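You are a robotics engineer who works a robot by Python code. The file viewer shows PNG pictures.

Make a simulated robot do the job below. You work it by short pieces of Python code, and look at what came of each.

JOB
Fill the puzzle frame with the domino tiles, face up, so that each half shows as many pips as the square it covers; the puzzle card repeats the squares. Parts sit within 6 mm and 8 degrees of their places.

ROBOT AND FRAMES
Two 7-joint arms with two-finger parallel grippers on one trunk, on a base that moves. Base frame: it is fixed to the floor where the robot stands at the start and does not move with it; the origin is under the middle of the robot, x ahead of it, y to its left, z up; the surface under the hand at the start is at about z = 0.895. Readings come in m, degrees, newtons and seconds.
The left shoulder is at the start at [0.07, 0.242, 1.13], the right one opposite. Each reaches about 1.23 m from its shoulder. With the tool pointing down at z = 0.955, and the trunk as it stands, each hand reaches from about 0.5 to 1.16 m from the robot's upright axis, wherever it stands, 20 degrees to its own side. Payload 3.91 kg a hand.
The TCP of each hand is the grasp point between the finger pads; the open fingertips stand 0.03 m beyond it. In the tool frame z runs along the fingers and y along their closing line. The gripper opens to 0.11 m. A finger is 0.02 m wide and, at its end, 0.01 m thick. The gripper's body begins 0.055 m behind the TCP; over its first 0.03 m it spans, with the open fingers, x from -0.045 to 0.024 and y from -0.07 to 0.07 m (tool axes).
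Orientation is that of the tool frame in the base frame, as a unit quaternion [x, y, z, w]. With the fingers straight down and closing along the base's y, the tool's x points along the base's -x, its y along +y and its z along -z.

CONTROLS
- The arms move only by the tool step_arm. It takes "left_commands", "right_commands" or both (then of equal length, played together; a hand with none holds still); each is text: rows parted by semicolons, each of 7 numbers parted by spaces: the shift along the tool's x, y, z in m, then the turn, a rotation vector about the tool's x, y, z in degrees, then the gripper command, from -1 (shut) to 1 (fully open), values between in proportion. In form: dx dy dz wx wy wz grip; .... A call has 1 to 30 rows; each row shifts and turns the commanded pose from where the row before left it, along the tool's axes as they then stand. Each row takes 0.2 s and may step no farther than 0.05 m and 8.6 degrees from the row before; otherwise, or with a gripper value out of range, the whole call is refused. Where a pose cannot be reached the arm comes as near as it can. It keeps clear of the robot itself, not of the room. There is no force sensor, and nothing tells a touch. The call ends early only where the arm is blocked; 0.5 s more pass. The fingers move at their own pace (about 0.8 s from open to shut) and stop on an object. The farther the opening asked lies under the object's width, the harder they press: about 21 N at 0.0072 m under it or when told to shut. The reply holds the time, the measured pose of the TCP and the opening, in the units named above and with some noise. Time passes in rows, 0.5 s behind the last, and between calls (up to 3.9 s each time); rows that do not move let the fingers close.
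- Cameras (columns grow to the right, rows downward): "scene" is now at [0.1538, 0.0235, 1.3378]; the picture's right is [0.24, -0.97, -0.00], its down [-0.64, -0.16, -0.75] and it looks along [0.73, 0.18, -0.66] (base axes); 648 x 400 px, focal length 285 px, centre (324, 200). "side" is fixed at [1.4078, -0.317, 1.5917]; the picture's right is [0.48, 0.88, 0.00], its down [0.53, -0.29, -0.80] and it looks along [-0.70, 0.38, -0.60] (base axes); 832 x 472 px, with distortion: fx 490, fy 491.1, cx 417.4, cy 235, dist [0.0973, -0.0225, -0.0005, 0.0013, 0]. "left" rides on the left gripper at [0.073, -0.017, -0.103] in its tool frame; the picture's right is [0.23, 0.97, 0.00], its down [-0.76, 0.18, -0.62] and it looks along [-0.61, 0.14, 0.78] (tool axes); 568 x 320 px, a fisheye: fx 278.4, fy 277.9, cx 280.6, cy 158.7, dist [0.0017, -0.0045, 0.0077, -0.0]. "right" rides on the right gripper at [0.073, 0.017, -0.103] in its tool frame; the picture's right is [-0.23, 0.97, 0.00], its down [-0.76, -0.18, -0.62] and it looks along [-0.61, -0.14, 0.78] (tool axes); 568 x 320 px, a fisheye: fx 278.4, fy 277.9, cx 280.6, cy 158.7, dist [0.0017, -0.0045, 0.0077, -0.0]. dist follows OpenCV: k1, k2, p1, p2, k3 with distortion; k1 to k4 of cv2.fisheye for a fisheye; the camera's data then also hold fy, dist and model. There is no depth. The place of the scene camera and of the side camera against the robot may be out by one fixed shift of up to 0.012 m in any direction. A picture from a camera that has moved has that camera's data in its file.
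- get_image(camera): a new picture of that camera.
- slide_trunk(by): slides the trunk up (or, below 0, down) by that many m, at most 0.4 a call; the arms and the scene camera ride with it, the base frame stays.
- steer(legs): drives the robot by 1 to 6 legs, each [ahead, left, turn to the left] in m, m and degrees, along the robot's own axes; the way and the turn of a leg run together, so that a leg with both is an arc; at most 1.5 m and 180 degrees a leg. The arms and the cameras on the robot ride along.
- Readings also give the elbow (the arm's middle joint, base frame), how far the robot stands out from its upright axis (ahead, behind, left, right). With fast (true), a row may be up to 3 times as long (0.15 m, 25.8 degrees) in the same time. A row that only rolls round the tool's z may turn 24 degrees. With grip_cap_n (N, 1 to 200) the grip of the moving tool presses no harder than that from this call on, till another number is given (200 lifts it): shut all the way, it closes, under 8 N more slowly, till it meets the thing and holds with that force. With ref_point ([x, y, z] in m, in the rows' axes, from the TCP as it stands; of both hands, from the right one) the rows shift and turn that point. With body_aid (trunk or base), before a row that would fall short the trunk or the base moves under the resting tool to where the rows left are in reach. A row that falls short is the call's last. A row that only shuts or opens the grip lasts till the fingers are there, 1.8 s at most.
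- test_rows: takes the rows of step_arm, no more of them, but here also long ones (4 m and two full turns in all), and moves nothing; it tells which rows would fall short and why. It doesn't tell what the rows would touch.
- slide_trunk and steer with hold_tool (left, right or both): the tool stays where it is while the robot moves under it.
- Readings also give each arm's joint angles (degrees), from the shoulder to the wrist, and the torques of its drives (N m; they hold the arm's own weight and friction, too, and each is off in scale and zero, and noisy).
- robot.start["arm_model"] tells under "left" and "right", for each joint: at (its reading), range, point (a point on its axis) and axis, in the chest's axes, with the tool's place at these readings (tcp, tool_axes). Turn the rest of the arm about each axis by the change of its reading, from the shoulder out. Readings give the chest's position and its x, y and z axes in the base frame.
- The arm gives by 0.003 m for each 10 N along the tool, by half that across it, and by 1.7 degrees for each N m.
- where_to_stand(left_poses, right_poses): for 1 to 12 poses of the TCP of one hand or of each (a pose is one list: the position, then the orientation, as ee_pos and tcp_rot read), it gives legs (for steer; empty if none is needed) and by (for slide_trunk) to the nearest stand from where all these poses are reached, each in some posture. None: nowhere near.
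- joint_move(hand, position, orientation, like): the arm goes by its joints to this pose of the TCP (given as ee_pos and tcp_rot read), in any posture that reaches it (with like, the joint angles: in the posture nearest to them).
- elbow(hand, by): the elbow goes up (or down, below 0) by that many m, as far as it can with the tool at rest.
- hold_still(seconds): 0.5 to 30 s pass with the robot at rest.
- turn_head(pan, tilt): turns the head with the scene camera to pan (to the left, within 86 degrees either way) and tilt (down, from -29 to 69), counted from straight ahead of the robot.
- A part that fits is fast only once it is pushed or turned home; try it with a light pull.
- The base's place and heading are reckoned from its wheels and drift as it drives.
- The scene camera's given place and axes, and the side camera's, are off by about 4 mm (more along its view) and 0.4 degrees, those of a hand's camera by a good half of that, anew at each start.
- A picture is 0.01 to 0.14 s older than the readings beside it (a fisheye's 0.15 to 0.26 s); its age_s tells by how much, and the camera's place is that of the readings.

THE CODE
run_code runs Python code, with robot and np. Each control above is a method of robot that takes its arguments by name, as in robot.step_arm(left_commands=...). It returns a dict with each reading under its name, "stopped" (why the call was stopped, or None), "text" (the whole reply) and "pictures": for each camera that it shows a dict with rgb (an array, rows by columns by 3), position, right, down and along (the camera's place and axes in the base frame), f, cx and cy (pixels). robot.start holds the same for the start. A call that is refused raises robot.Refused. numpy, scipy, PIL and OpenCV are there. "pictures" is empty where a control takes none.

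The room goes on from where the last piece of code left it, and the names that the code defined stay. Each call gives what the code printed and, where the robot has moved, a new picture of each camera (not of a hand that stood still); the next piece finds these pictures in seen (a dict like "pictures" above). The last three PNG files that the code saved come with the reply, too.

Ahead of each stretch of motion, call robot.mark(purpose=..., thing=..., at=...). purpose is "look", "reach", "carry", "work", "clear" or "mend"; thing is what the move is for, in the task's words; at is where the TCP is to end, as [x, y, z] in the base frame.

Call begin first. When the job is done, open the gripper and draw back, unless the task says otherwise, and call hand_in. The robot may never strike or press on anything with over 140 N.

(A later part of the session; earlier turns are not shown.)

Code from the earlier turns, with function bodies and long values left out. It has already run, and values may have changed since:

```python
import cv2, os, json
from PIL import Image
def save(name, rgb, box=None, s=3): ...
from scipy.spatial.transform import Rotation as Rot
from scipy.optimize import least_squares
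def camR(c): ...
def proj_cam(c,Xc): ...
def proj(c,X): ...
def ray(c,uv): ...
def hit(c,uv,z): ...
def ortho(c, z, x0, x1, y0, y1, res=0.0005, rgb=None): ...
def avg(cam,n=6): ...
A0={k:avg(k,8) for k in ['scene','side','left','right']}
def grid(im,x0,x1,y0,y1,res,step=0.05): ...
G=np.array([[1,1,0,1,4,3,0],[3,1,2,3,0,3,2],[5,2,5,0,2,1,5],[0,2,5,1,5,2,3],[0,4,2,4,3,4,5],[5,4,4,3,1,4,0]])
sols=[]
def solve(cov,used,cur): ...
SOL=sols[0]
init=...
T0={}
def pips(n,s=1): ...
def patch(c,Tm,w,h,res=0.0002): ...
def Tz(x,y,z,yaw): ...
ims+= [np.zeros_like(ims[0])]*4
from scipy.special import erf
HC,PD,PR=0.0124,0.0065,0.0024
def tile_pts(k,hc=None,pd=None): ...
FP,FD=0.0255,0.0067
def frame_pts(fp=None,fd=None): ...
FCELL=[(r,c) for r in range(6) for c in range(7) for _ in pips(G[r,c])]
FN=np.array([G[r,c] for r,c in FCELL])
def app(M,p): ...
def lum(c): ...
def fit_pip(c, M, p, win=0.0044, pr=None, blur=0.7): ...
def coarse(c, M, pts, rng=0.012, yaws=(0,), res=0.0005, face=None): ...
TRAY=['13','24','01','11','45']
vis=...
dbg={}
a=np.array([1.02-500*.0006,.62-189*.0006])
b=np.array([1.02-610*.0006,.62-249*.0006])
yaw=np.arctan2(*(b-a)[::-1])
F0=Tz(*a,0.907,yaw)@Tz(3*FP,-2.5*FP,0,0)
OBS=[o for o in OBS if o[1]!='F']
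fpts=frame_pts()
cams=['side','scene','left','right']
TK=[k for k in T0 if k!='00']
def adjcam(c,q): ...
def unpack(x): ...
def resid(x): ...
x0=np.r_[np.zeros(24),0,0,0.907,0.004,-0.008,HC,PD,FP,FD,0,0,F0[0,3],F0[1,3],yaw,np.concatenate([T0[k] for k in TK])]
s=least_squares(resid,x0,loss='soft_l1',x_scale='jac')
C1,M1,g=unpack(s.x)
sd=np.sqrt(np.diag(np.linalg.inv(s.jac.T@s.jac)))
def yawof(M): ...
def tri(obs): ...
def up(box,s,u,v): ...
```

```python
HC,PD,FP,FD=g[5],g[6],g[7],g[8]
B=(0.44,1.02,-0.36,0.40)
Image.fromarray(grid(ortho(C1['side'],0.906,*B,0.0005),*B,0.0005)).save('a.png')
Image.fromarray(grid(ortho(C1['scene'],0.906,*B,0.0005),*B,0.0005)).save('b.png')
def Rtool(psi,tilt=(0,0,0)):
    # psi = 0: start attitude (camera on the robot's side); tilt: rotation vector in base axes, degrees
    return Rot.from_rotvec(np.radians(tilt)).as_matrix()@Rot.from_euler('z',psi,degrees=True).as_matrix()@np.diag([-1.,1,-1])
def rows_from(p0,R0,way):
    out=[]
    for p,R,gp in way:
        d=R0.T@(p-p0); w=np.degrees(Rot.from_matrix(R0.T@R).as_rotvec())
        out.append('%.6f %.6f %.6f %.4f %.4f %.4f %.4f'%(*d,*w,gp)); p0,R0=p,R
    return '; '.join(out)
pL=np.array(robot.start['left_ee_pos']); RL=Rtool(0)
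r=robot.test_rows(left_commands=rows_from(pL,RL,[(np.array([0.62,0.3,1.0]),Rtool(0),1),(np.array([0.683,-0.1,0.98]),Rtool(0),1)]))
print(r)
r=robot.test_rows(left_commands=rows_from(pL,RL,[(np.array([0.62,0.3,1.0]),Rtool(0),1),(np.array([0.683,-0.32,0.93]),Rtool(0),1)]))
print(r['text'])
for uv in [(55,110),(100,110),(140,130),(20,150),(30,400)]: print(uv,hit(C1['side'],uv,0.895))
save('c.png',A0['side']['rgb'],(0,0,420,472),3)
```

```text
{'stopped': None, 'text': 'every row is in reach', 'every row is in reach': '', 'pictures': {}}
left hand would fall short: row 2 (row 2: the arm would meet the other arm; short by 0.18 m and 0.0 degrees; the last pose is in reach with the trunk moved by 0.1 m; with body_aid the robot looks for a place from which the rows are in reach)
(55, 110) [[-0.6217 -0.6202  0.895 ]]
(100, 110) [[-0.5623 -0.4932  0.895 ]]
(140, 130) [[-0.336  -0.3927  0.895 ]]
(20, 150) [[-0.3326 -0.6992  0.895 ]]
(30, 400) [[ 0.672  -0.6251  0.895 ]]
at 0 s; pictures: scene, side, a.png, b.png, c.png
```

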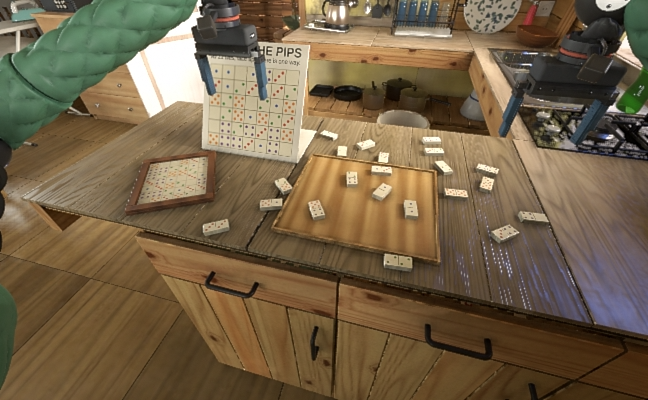

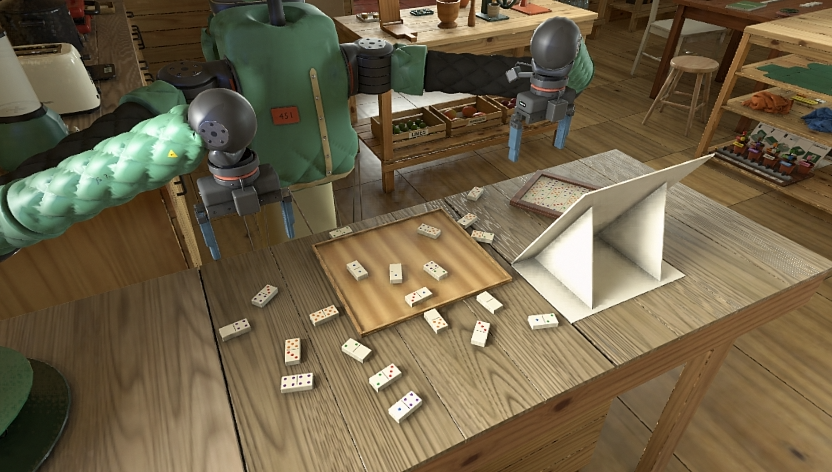

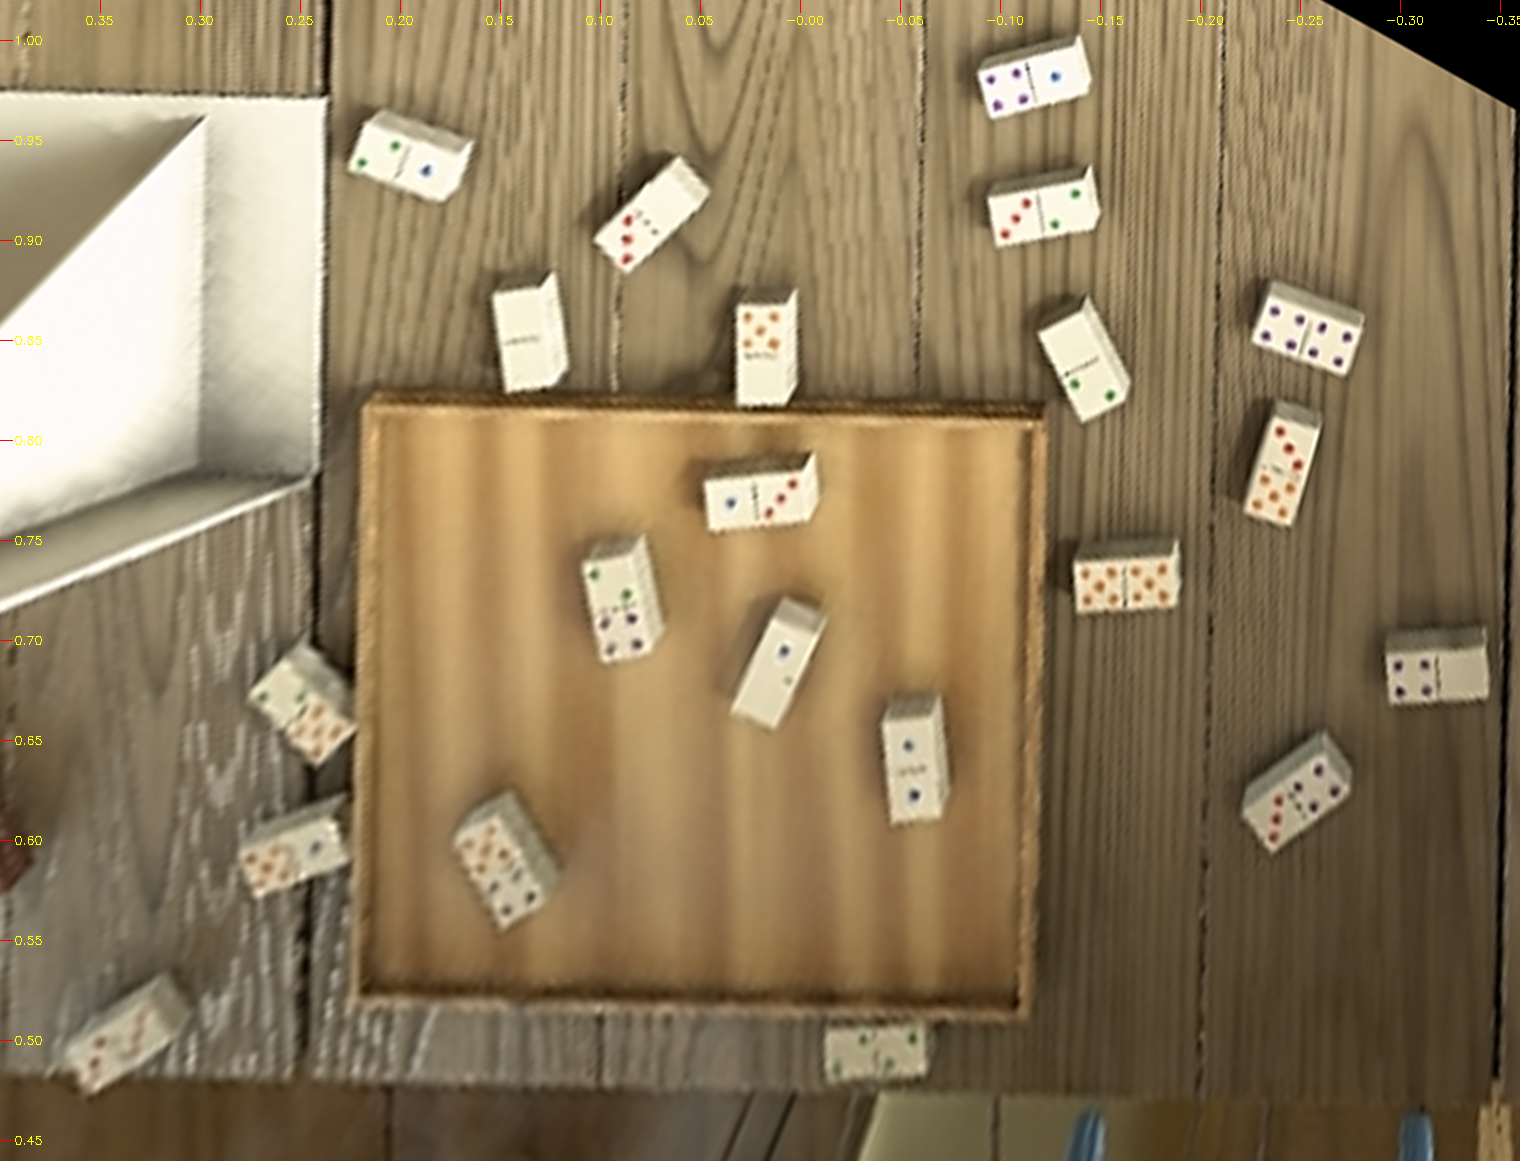

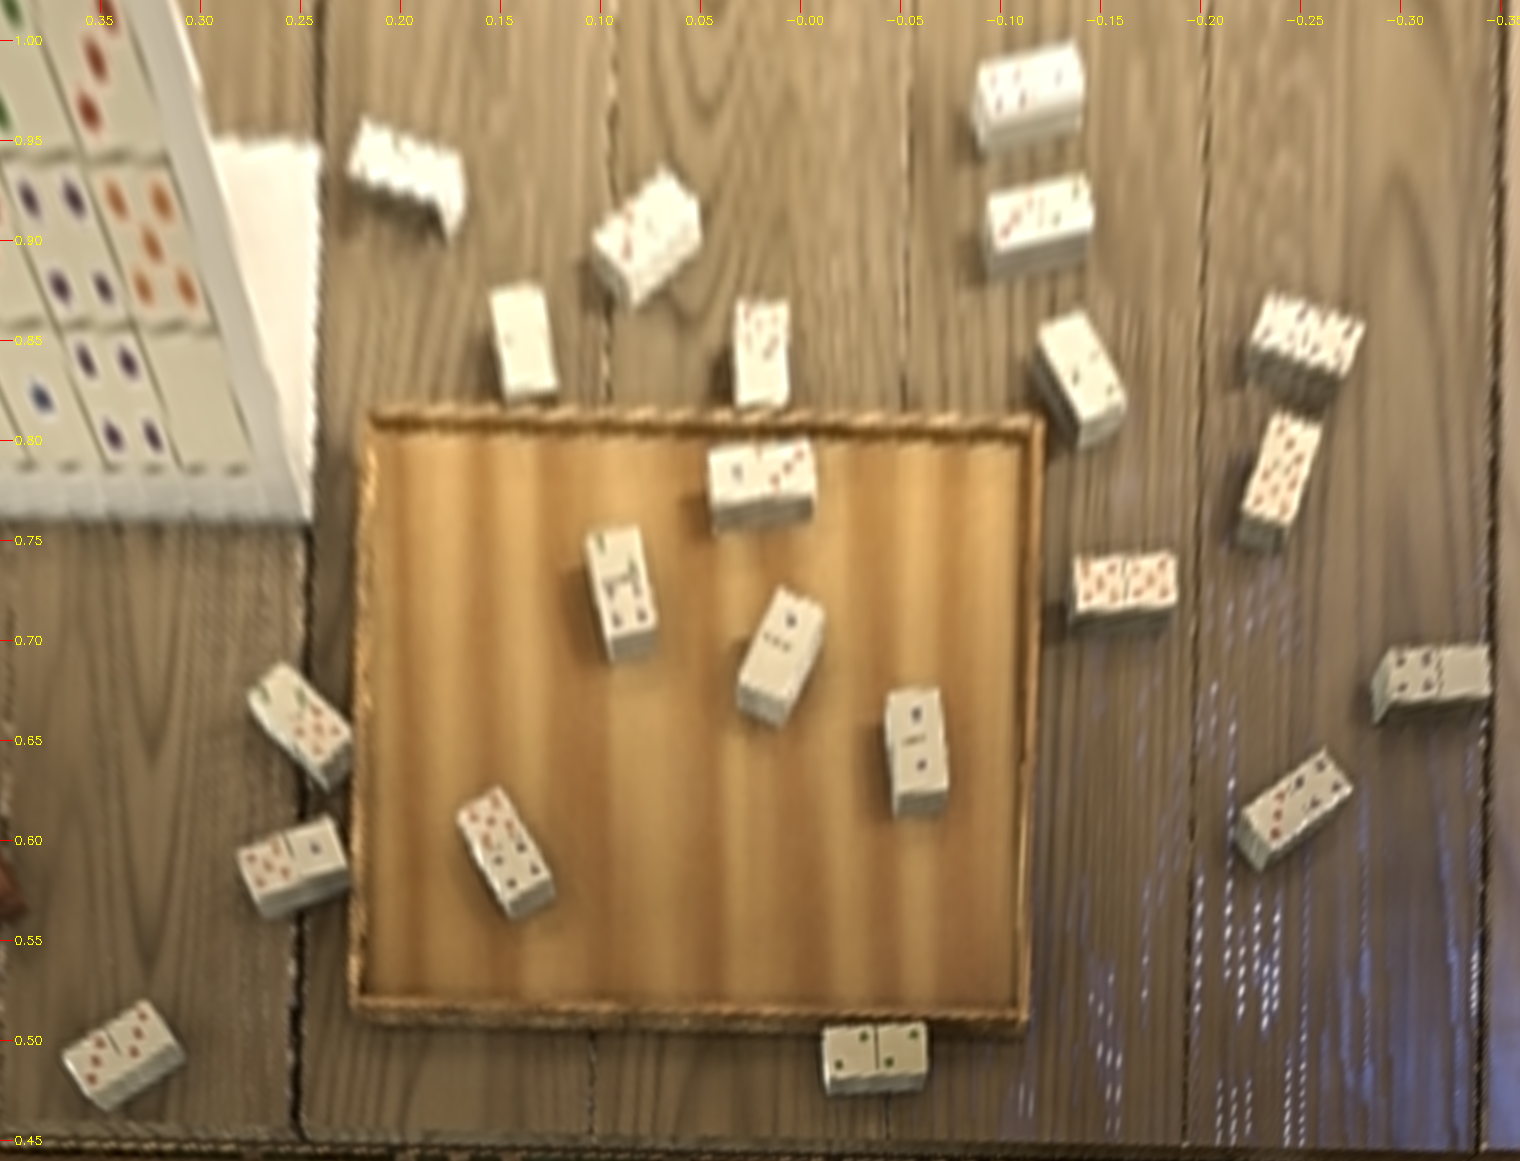

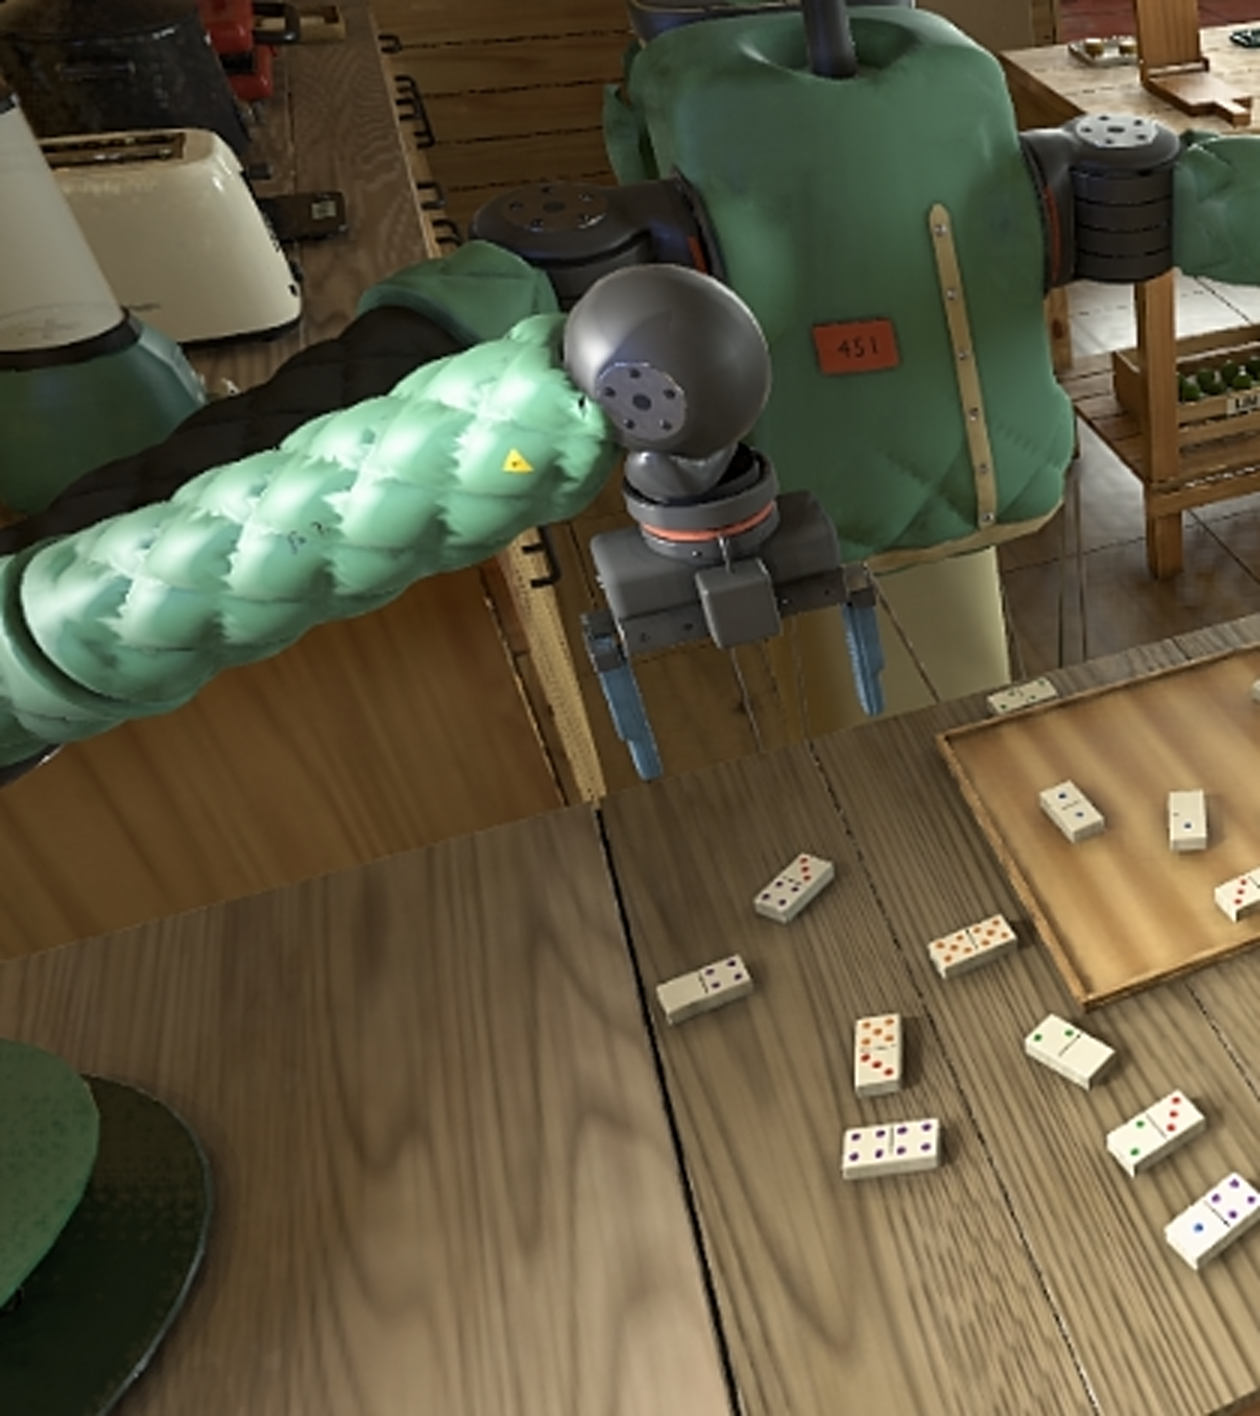

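```python
sc_,M00=coarse(C1['side'],Tz(*(T0['00'][:2]+[-0.008,-0.005]),0.9062,T0['00'][2]),np.zeros((1,3))+[9,9,0],0.0001,(0,),face=(0.054,0.029))
TP={k:M1[k].copy() for k in TK}; TP['00']=Tz(0.8497,0.1385,0.9062,np.radians(8.5)); FM=M1['F'].copy()
CELLS={'%d%d'%k:((a,b) if G[a]<=G[b] else (b,a)) for k,a,b in SOL}
def cell_uv(rc): return np.array([(rc[1]-3)*FP,(2.5-rc[0])*FP])
def nominal(k):
    a,b=map(cell_uv,CELLS[k]); return np.r_[(a+b)/2,np.degrees(np.arctan2(*(b-a)[::-1]))]
wrap=lambda a:(a+180)%360-180
# ---- paths
def bez(a,b,c,n=40):
    t=np.linspace(0,1,n)[:,None]; return (1-t)**2*a+2*t*(1-t)*b+t**2*c
def arc_path(p0,p1,zc,via=None,v0=0.016,v1=0.012):
    p0=np.array(p0,float); p1=np.array(p1,float)
    h=bez(p0[:2],np.array(via) if via is not None else (p0[:2]+p1[:2])/2,p1[:2],300)
    s=np.r_[0,np.cumsum(np.linalg.norm(np.diff(h,axis=0),axis=1))]; D=s[-1]; rh=min(0.14,D/2)
    za=min(zc,p0[2]+v0); zb=min(zc,p1[2]+v1)
    if p0[2]>zc: prof=np.vstack([bez(np.array([0,p0[2]]),np.array([D*.3,zc+.3*(p0[2]-zc)]),np.array([D-rh,zc]))])
    else: prof=np.vstack([np.linspace([0,p0[2]],[0,za],10),bez(np.array([0,za]),np.array([0,zc]),np.array([rh,zc])),np.linspace([rh,zc],[D-rh,zc],80)])
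    prof=np.vstack([prof,bez(np.array([D-rh,zc]),np.array([D,zc]),np.array([D,zb])),np.linspace([D,zb],[D,p1[2]],10)])
    P=np.c_[np.interp(prof[:,0],s,h[:,0]),np.interp(prof[:,0],s,h[:,1]),prof[:,1]]
    return P,prof[:,0]/D
def RT(psi,tau=0.):
    # tau: lean about the tool's own closing axis, degrees
    return Rtool(psi)@Rot.from_euler('y',tau,degrees=True).as_matrix()
def timed(P,psi,tau,gr,vmax=0.047,wmax=8.2,acc=0.3):
    dp=np.linalg.norm(np.diff(P,axis=0),axis=1); dw=np.hypot(np.diff(psi),np.diff(tau))
    m=np.r_[0,np.cumsum(np.maximum(dp/vmax,dw/wmax)+1e-9)]; L=m[-1]
    vp=min(1,np.sqrt(acc*L)); T=L/vp+vp/acc; N=max(2,int(np.ceil(T))); t=np.arange(1,N+1)*T/N; ta=vp/acc
    q=np.where(t<ta,.5*acc*t**2,np.where(t>T-ta,L-.5*acc*(T-t)**2,.5*vp*ta+vp*(t-ta)))
    return [(np.array([np.interp(a,m,P[:,i]) for i in range(3)]),np.interp(a,m,psi),np.interp(a,m,tau),np.interp(a,m,gr)) for a in q]
def travel(s0,p1,psi1,g1=None,zc=0.99,via=None,tau1=0.,**kw):
    p0,psi0,tau0,g0=s0; P,f=arc_path(p0,p1,zc,via,**kw); g1=g0 if g1 is None else g1
    return timed(P,psi0+(psi1-psi0)*f,tau0+(tau1-tau0)*f,g0+(g1-g0)*np.clip((f-0.05)/0.5,0,1))
def rows_of(s0,way): return rows_from(s0[0],RT(s0[1],s0[2]),[(w[0],RT(w[1],w[2]),w[3]) for w in way])
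gcmd=lambda o: 2*o/0.11-1
# ---- card clearance
CA=np.array([0.7739,0.2485,0.898]); CB=np.array([0.7793,0.552,0.898])-CA; CC=np.array([0.9241,0.2479,1.1595])-CA
def dcard(X):
    X=np.atleast_2d(X)-CA; a=np.clip(X@CB/(CB@CB),0,1); b=np.clip(X@CC/(CC@CC),0,1)
    return np.linalg.norm(X-a[:,None]*CB-b[:,None]*CC,axis=1)
SPH=[(0,y,z,0.017) for y in(-.04,.04) for z in(.02,0,-.02,-.04)]+[(0,0,.03,.028)]+[(0,y,z,.034) for y in(-.05,-.025,0,.025,.05) for z in(-.075,-.1)]+[(-.03,0,-.08,.028),(.08,-.018,-.112,.028),(.05,-.01,-.125,.02),(0,0,-.135,.045),(0,0,-.19,.05)]
SPH=np.array(SPH)
SH=np.array([0.07,0.242,1.13])
def elbow_at(W,sw,sh=None):
    sh=SH if sh is None else sh
    d=W-sh; D=np.linalg.norm(d); d/=D; a=(0.542**2-0.502**2+D*D)/(2*D); r=np.sqrt(max(0,0.542**2-a*a))
    l=np.cross([0,0,1],d); l/=np.linalg.norm(l); u=np.cross(d,l)
    return sh+a*d+r*(np.cos(np.radians(sw))*l+np.sin(np.radians(sw))*u)
def swivel(W,E,sh):
    d=W-sh; d/=np.linalg.norm(d); l=np.cross([0,0,1],d); l/=np.linalg.norm(l); u=np.cross(d,l)
    return np.degrees(np.arctan2((E-sh)@u,(E-sh)@l))
def clearance(way,sw=-10):
    hm=am=9
    for p,psi,tau,_ in way:
        R=RT(psi,tau); hm=min(hm,(dcard(SPH[:,:3]@R.T+p)-SPH[:,3]).min())
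        W=p-0.19*R[:,2]; E=elbow_at(W,sw); am=min(am,(dcard(np.linspace(W,E,25))-np.linspace(.048,.058,25)).min())
    return round(float(hm),3),round(float(am),3)
print('swivel now',swivel(pL+[0,0,.19],np.array(robot.start['left_elbow']),SH))
ORDER=['05','44','13','34','45','23','25','14','24','00','15','02','33','04','03','55','22','12','01','35','11']
done=set()
for k in ORDER:
    for r,c in CELLS[k]:
        for n in((r+1,c),(r,c+1)):
            if n[0]<6 and n[1]<7 and n not in CELLS[k] and n not in done: print('order broken',k,n)
    done|=set(CELLS[k])
for k in ORDER:
    th=yawof(TP[k]); tg=yawof(FM)+nominal(k)[2]; ds=[wrap(tg-th)]+([wrap(tg-th+180)] if k[0]==k[1] else [])
    o=[]
    for d in ds:
        for j,t in enumerate('WLWL'):
            for dd in(d,d-360*np.sign(d)):
                for a in (wrap(th+90*j),wrap(th+90*j)-360):
                    if -200<a<100 and -160<a+dd<125 and abs(dd)<235: o.append('%s %.0f>%.0f'%(t,a,a+dd))
    print(k,TP[k][:2,3],o)
pR=np.array(robot.start['right_ee_pos']); PARK=np.array([0.80,-0.60,1.111])
for k in ['04','34','44','14','22','33']:
  for psi in (-120,-60,0,60):
    way=[(np.array([0.66,0.15,1.0]),Rtool(psi/2),1),(np.r_[TP[k][:2,3],0.98],Rtool(psi),1),(np.r_[TP[k][:2,3],0.93],Rtool(psi),1)]
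    r=robot.test_rows(left_commands=rows_from(pL,RL,way),right_commands=rows_from(pR,RL,[(PARK,RL,1)]*3))
    print(k,psi,r['text'])
```

```text
swivel now -18.61809769713621
order broken 25 (2, 5)
order broken 00 (3, 1)
05 [0.8426 0.0198] ['W -1>-61', 'L 89>29', 'L -91>-151']
44 [ 0.8526 -0.2532] ['W -110>119', 'L -20>-151', 'W 70>-61', 'L -200>29', 'W -110>-61', 'L -20>29', 'W 70>119', 'L -200>-151']
13 [0.7756 0.0191] ['W -84>-61', 'L 6>29', 'W 96>119', 'L -174>-151']
34 [ 0.6192 -0.2481] ['W -53>29', 'L 37>119', 'L -143>-61']
45 [0.592  0.1464] ['W 30>29', 'W -150>-151', 'L -60>-61']
23 [ 0.9136 -0.1202] ['L -169>-61', 'W -79>29', 'L 11>119']
25 [0.6633 0.2501] ['L -45>-151', 'W 45>-61']
14 [ 0.9789 -0.1156] ['L -165>-151', 'W -75>-61', 'L 15>29']
24 [0.722  0.0886] ['W -168>29', 'L -78>119', 'W 12>-151']
00 [0.8497 0.1385] ['W 8>119', 'W -172>-61', 'L -82>29', 'W 8>-61', 'L 98>29', 'L -82>-151']
15 [0.5916 0.2544] ['L -158>-61', 'W -68>29', 'L 22>119']
02 [ 0.8369 -0.1404] ['L -62>-151', 'W 28>-61']
33 [0.4962 0.3415] ['W -57>119', 'L 33>-151', 'L -147>29', 'W -57>-61', 'L 33>29', 'L -147>-151']
04 [ 0.6829 -0.3185] ['W 94>-61', 'L -176>29', 'W -86>119', 'L 4>-151']
03 [0.9091 0.0773] ['L -137>29', 'W -47>119', 'L 43>-151']
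55 [ 0.7284 -0.1621] ['W -87>119', 'L 3>-151', 'W 93>-61', 'L -177>29', 'W -87>-61', 'L 3>29', 'W 93>119', 'L -177>-151']
22 [ 0.4948 -0.0379] ['W -87>119', 'L 3>-151', 'W 93>-61', 'L -177>29', 'W -87>-61', 'L 3>29', 'W 93>119', 'L -177>-151']
12 [0.9389 0.199 ] ['W 71>-151', 'L -199>-61', 'W -109>29', 'L -19>119']
01 [0.6902 0.0105] ['W -27>-151', 'L 63>-61']
35 [ 0.7847 -0.2406] ['L -108>-151', 'W -18>-61', 'L 72>29']
11 [ 0.6425 -0.0581] ['W -174>-151', 'L -84>-61', 'W 6>29', 'L 96>119', 'W -174>29', 'L -84>119', 'W 6>-151', 'L 96>-61']
04 -120 every row is in reach
04 -60 every row is in reach
04 0 every row is in reach
04 60 every row is in reach
34 -120 every row is in reach
34 -60 every row is in reach
34 0 every row is in reach
34 60 every row is in reach
44 -120 every row is in reach
44 -60 every row is in reach
44 0 every row is in reach
44 60 every row is in reach
14 -120 every row is in reach
14 -60 every row is in reach
14 0 every row is in reach
14 60 every row is in reach
22 -120 every row is in reach
22 -60 every row is in reach
22 0 every row is in reach
22 60 every row is in reach
33 -120 every row is in reach
33 -60 every row is in reach
33 0 every row is in reach
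33 60 every row is in reach
at 0 s; pictures: scene, side
```

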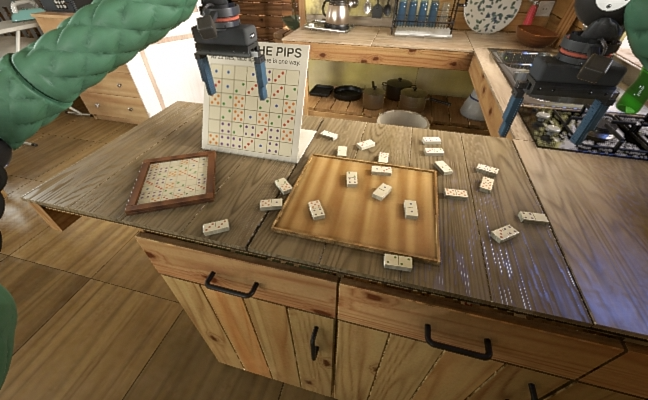

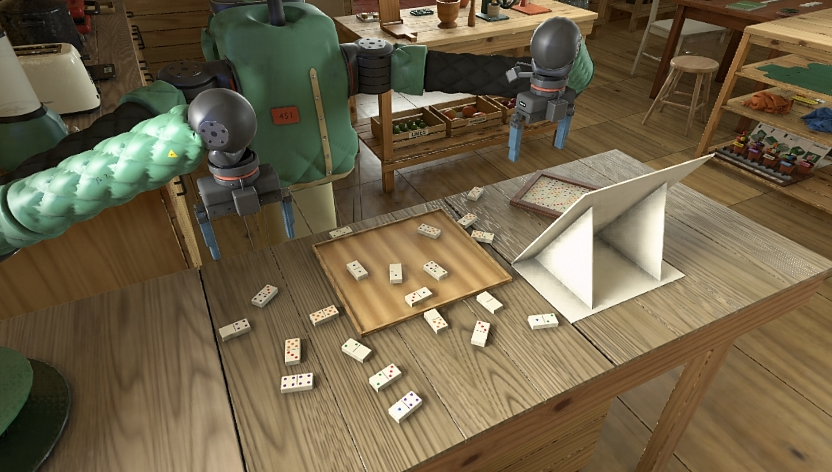

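```python
ORDER=['05','44','13','34','45','23','15','02','33','25','04','14','03','24','55','22','00','12','01','35','11']
S=(pL.copy(),0.,0.,1.)
LOG=[]
def go(way,right=None,**kw):
    global S,LAST
    a=dict(left_commands=rows_of(S,way),**kw)
    if right: a['right_commands']=right
    r=robot.step_arm(**a); S=way[-1]; LAST=r
    p=np.array(r['left_ee_pos']); R=Rot.from_quat(r['left_tcp_rot']).as_matrix()
    dr=np.degrees(Rot.from_matrix(R@RT(S[1],S[2]).T).as_rotvec())
    sh=np.array(r['chest position'])+np.array([0.0596,0.2419,0.0014])@np.array(r['chest axes'])
    print('rows',len(way),'t',r['time'],'stop',r['stopped'],'cmd',S[0],'%.1f'%S[1],'err mm',((p-S[0])*1000).round(1),'deg',dr.round(2),'open',r['left_opening'])
    print('   elbow',r['left_elbow'],'sw %.0f'%swivel(p-0.19*R[:,2],np.array(r['left_elbow']),sh),'q',r['left_joint angles'],'chest',r['chest position'])
    return r
def snap(tag,n=3):
    c=avg('left',n); c['tag']=tag; c['S']=S; c['ee']=np.array(LAST['left_ee_pos']); c['quat']=np.array(LAST['left_tcp_rot']); c['open']=LAST['left_opening']
    LOG.append(c); return c
tgt=np.r_[TP['05'][:2,3],0.982]
way=travel(S,tgt,-0.6,gcmd(0.040),zc=1.03,via=(0.72,0.12))
print(len(way),[clearance(way,s) for s in(-20,0)])
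n=len(way); f=np.arange(1,n+1)/n; f=f*f*(3-2*f)
rrows=rows_from(pR,RL,[(pR+(PARK-pR)*a,RL,1) for a in f])
t=robot.test_rows(left_commands=rows_of(S,way),right_commands=rrows); print(t['text'])
if 'every row' in t['text'] and min(clearance(way,-20))>0.02:
    robot.mark(purpose='reach',thing='domino tile 0-5',at=[float(tgt[0]),float(tgt[1]),0.932])
    r=go(way,rrows); print(r['text'])
    c=snap('hover05'); save('a.png',c['rgb'],None,3); print(c['position'],c['age_s'],r['pictures'].keys())
```

```text
13 [(0.086, 0.107), (0.086, 0.124)]
every row is in reach
rows 13 t 3.7 stop None cmd [0.8426 0.0198 0.982 ] -0.6 err mm [-1.1 -0.5  1.6] deg [ 0.11 -0.12  0.14] open 0.0396
   elbow [0.5724, 0.4456, 1.1281] sw -5 q [89.0, 26.0, -83.2, 89.3, 88.5, -96.0, 62.6] chest [0.0121, -0.0008, 1.1326]
time: 3.7
left_ee_pos: [0.8415, 0.0193, 0.9836]
left_tcp_rot: [0.004, 1.0, 0.001, 0.001]
left_opening: 0.0396
left_joint angles: [89.0, 26.0, -83.2, 89.3, 88.5, -96.0, 62.6]
left_joint torques: [53.67, 3.83, 19.29, 1.97, -0.42, -0.52, -0.3]
left_elbow: [0.5724, 0.4456, 1.1281]
right_ee_pos: [0.7995, -0.5955, 1.1092]
right_tcp_rot: [0.006, 1.0, -0.016, 0.001]
right_opening: 0.1078
right_joint angles: [92.1, 65.3, -73.7, 85.6, 87.4, -108.1, 20.3]
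right_joint torques: [28.12, 10.21, 23.42, -5.69, -1.94, -0.99, -0.4]
right_elbow: [0.3277, -0.7192, 1.1524]
left joints allow a turn about the tool's z of: [230.0, -110.0]
right joints allow a turn about the tool's z of: [150.0, -190.0]
trunk travel left (down, up): [-0.575, 0.365]
robot x, y, heading: [0.0006, 0.0012, -0.2]
stands out: [0.899, 0.27, 0.53, 0.802]
chest position: [0.0121, -0.0008, 1.1326]
chest axes: [[0.9999, 0.0002, -0.0105], [-0.0001, 1.0, 0.001], [0.0105, -0.001, 0.9999]]
head pan, tilt: [14.0, 41.0]
[0.7668 0.0029 1.0856] 0.205 dict_keys([])
at 4 s; pictures: scene, right, left, side, a.png
```

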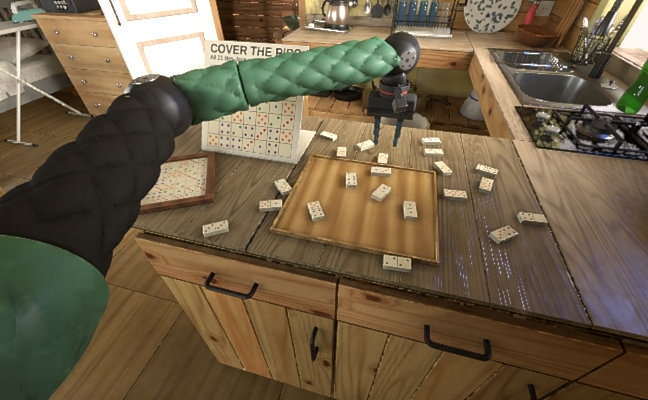

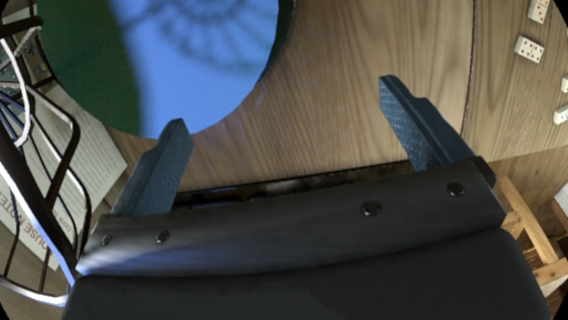

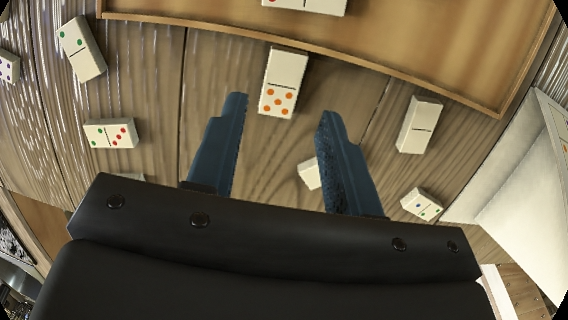

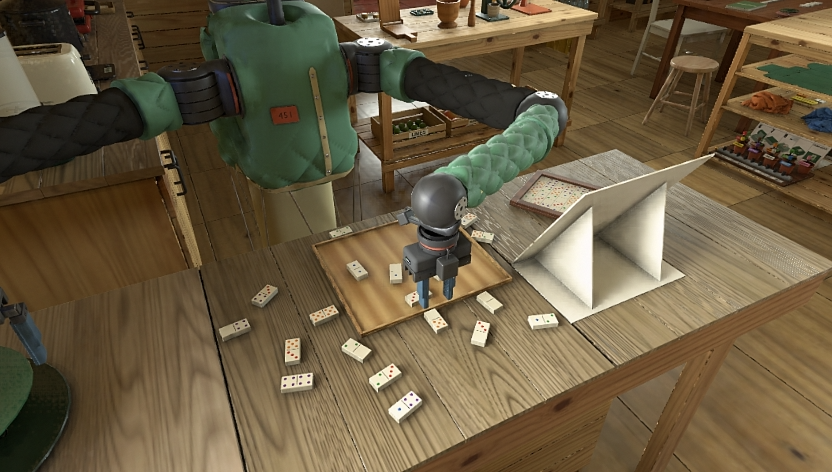

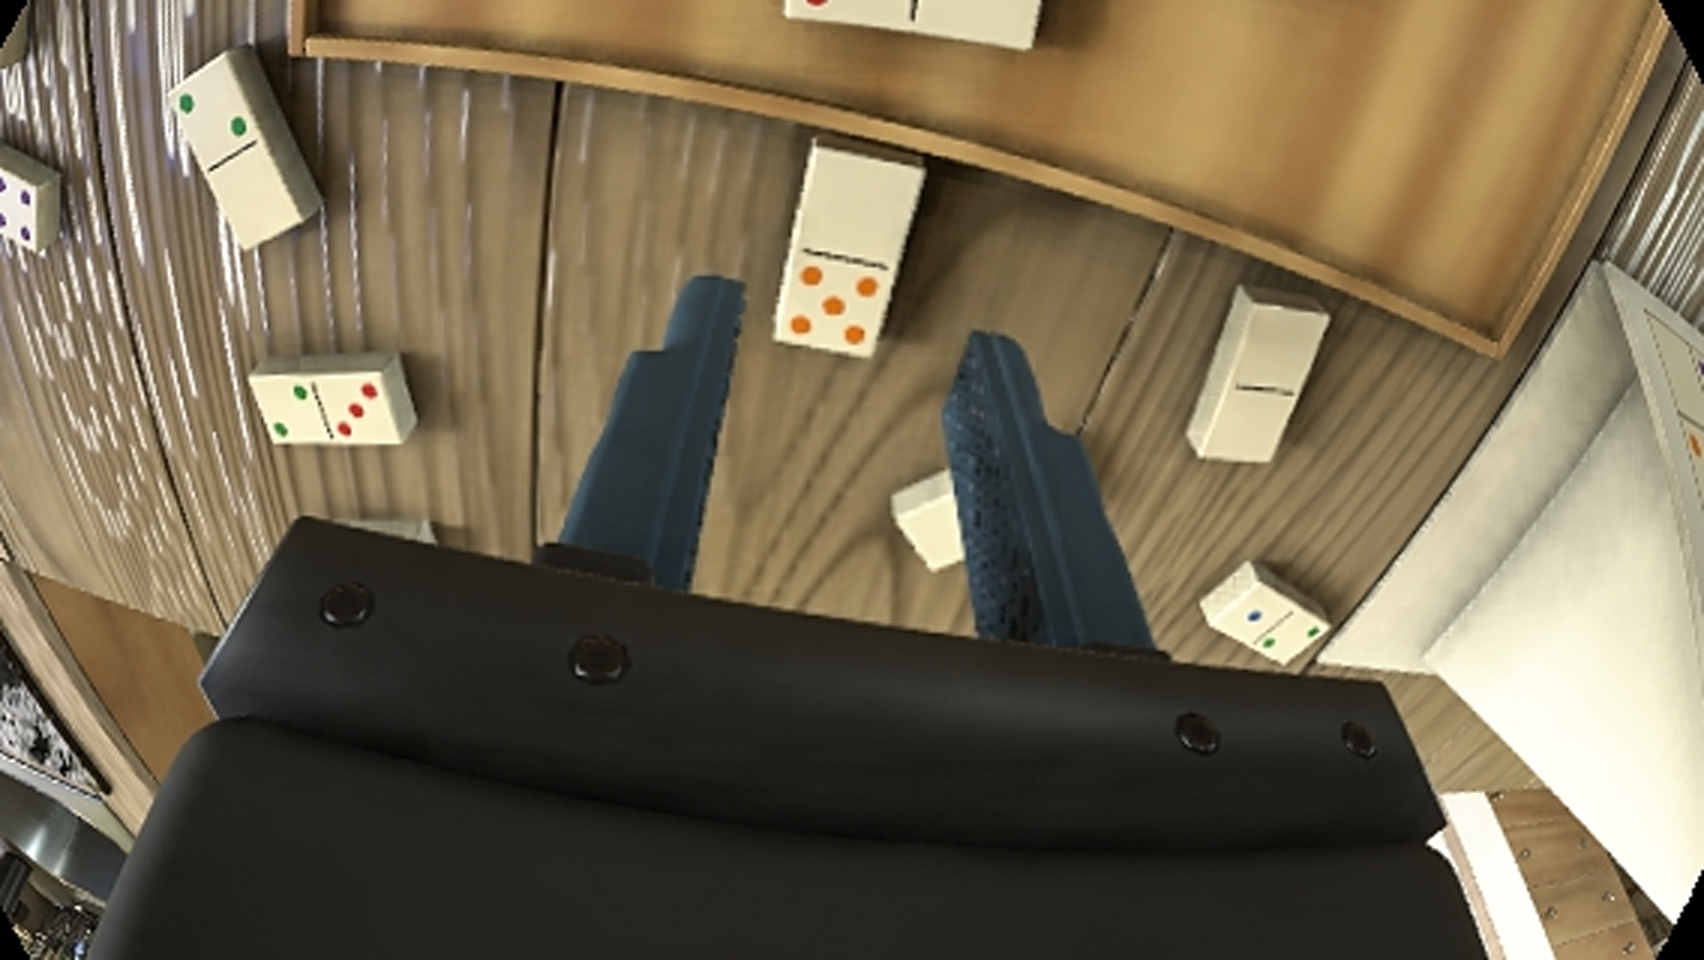

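```python
cr=avg('right',3); cs=avg('side',3)
save('a.png',cr['rgb'],None,3)
Image.fromarray(cv2.resize(np.hstack([A0['side']['rgb'][260:472,0:130],cs['rgb'][260:472,0:130]]),None,fx=5,fy=5,interpolation=cv2.INTER_CUBIC)).save('b.png')
B=(0.45,1.15,-1.0,-0.3)
Image.fromarray(np.hstack([grid(ortho(A0['right'],0.90,*B,0.001),*B,0.001,0.1),grid(ortho(cr,0.90,*B,0.001),*B,0.001,0.1)])).save('c.png')
print(cr['position'])
```

```text
[ 0.7268 -0.576   1.2126]
at 4 s; pictures: a.png, b.png, c.png
```

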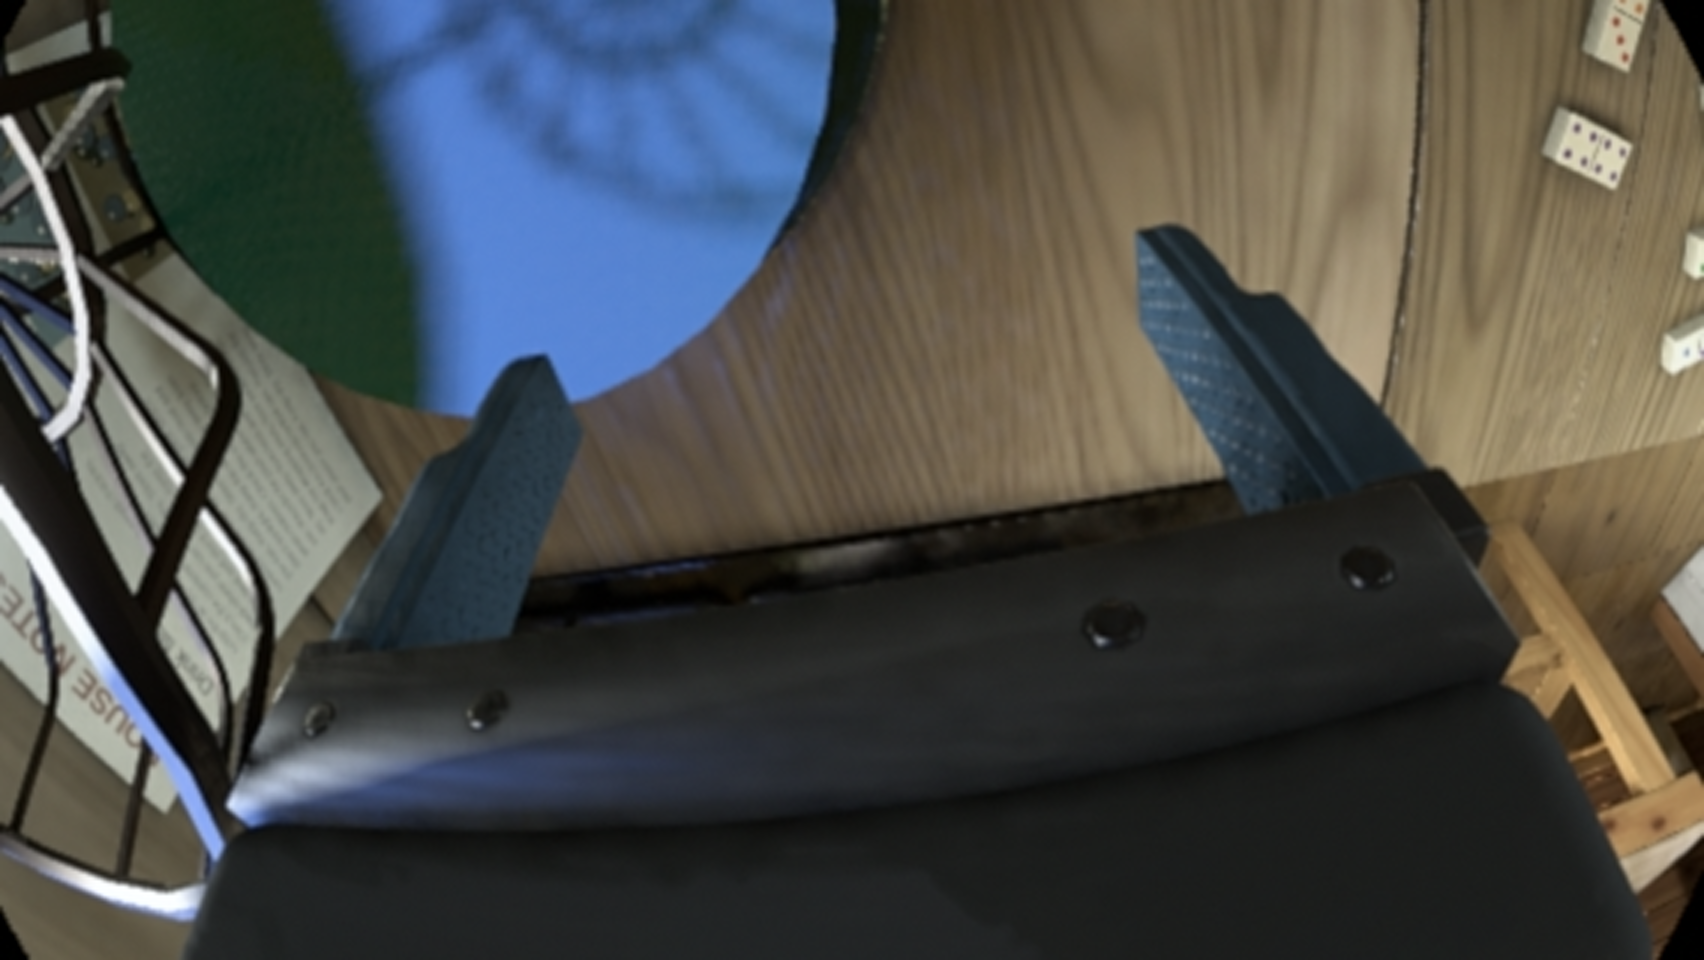

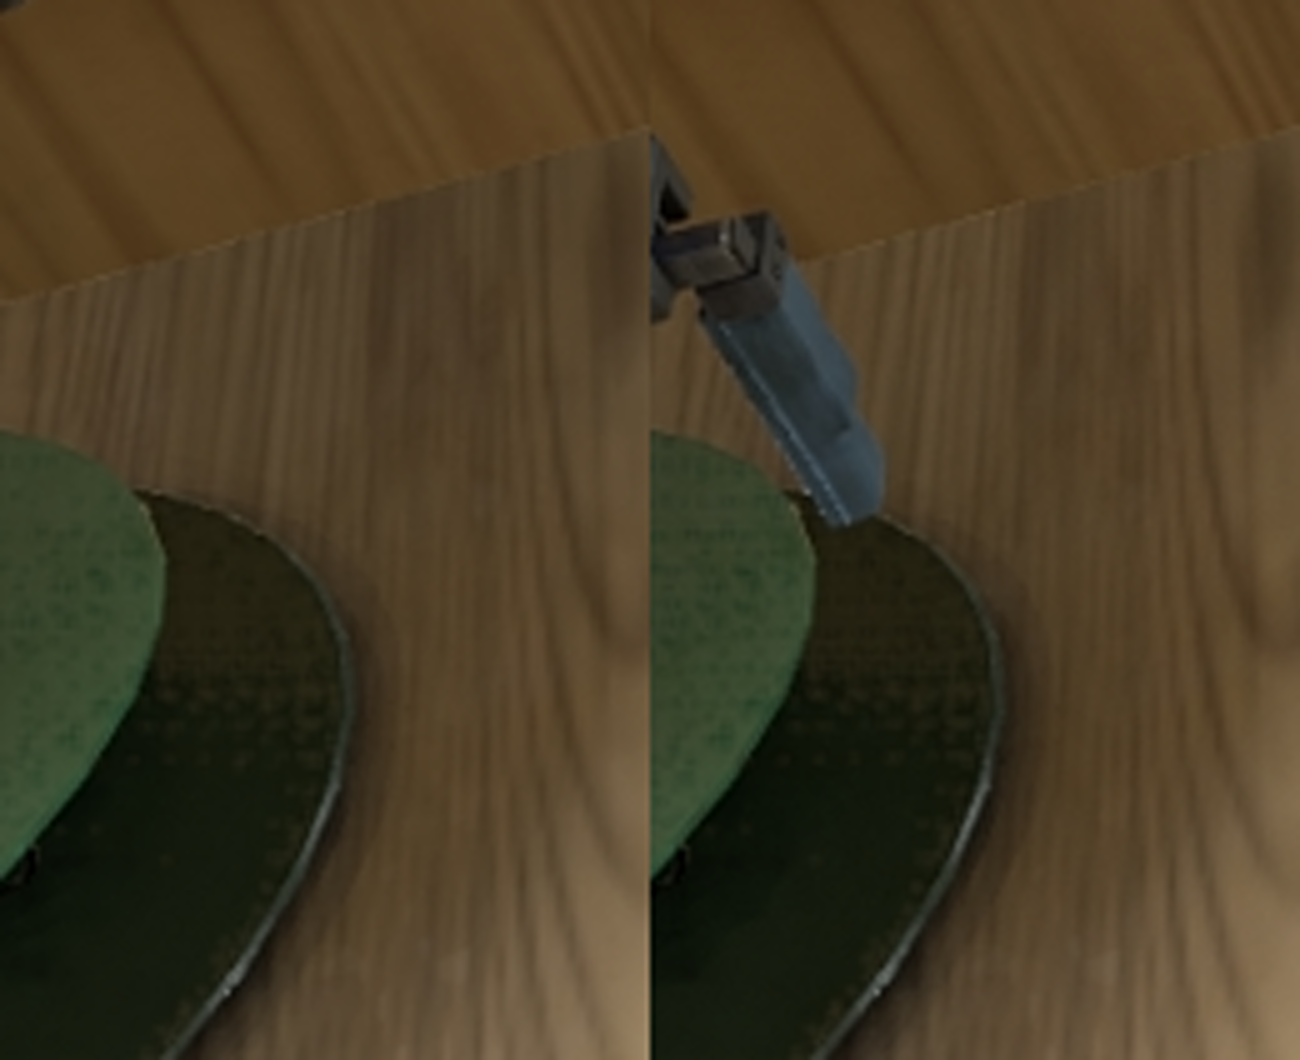

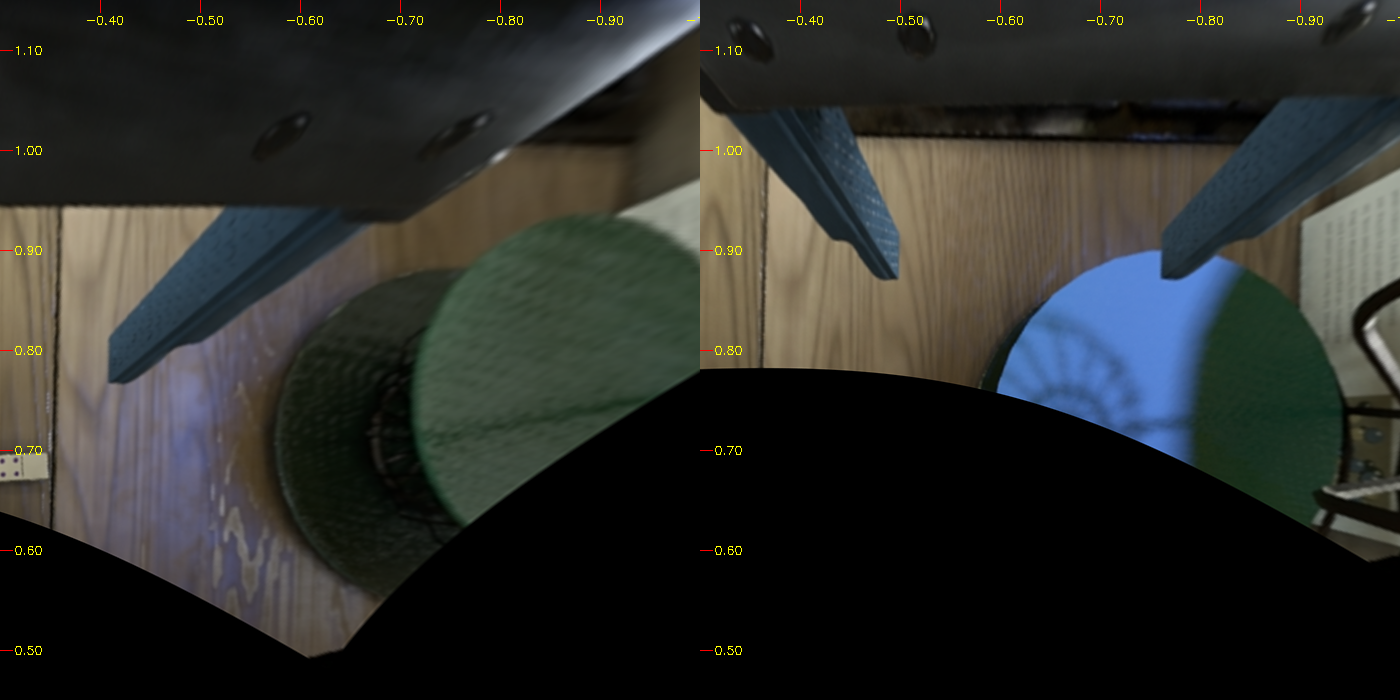

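```python
P2=PARK+np.array([-0.02,0.067,0])
robot.mark(purpose='mend',thing='right hand off the wire cage beside the hat',at=[float(v) for v in P2])
r=robot.step_arm(right_commands=rows_from(PARK,RL,[(PARK+(P2-PARK)*a,RL,1) for a in(0.2,0.55,0.85,1)]))
print(r['text']); LAST=r
cr2=avg('right',3); save('a.png',cr2['rgb'],None,3)
```

```text
time: 5.8
left_ee_pos: [0.8414, 0.0184, 0.9823]
left_tcp_rot: [0.004, 1.0, 0.001, 0.001]
left_opening: 0.0396
left_joint angles: [89.6, 26.3, -83.6, 89.4, 89.1, -95.9, 62.6]
left_joint torques: [54.01, 3.83, 19.97, 1.5, -0.4, -0.48, -0.4]
left_elbow: [0.5702, 0.4483, 1.1284]
right_ee_pos: [0.7775, -0.5345, 1.1129]
right_tcp_rot: [0.0, 1.0, 0.001, -0.001]
right_opening: 0.1098
right_joint angles: [94.2, 65.1, -75.6, 92.3, 92.2, -107.8, 27.7]
right_joint torques: [26.64, -3.35, 21.0, -0.34, 0.13, 0.28, 0.25]
right_elbow: [0.3306, -0.7193, 1.1545]
right joints allow a turn about the tool's z of: [140.0, -190.0]
trunk travel left (down, up): [-0.575, 0.365]
robot x, y, heading: [0.0006, 0.0012, -0.2]
stands out: [0.898, 0.27, 0.53, 0.807]
chest position: [0.0112, -0.0036, 1.1272]
chest axes: [[0.9999, 0.0001, -0.0102], [-0.0001, 1.0, 0.0031], [0.0102, -0.0031, 0.9999]]
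head pan, tilt: [14.0, 41.0]
at 6 s; pictures: scene, right, side, a.png
```

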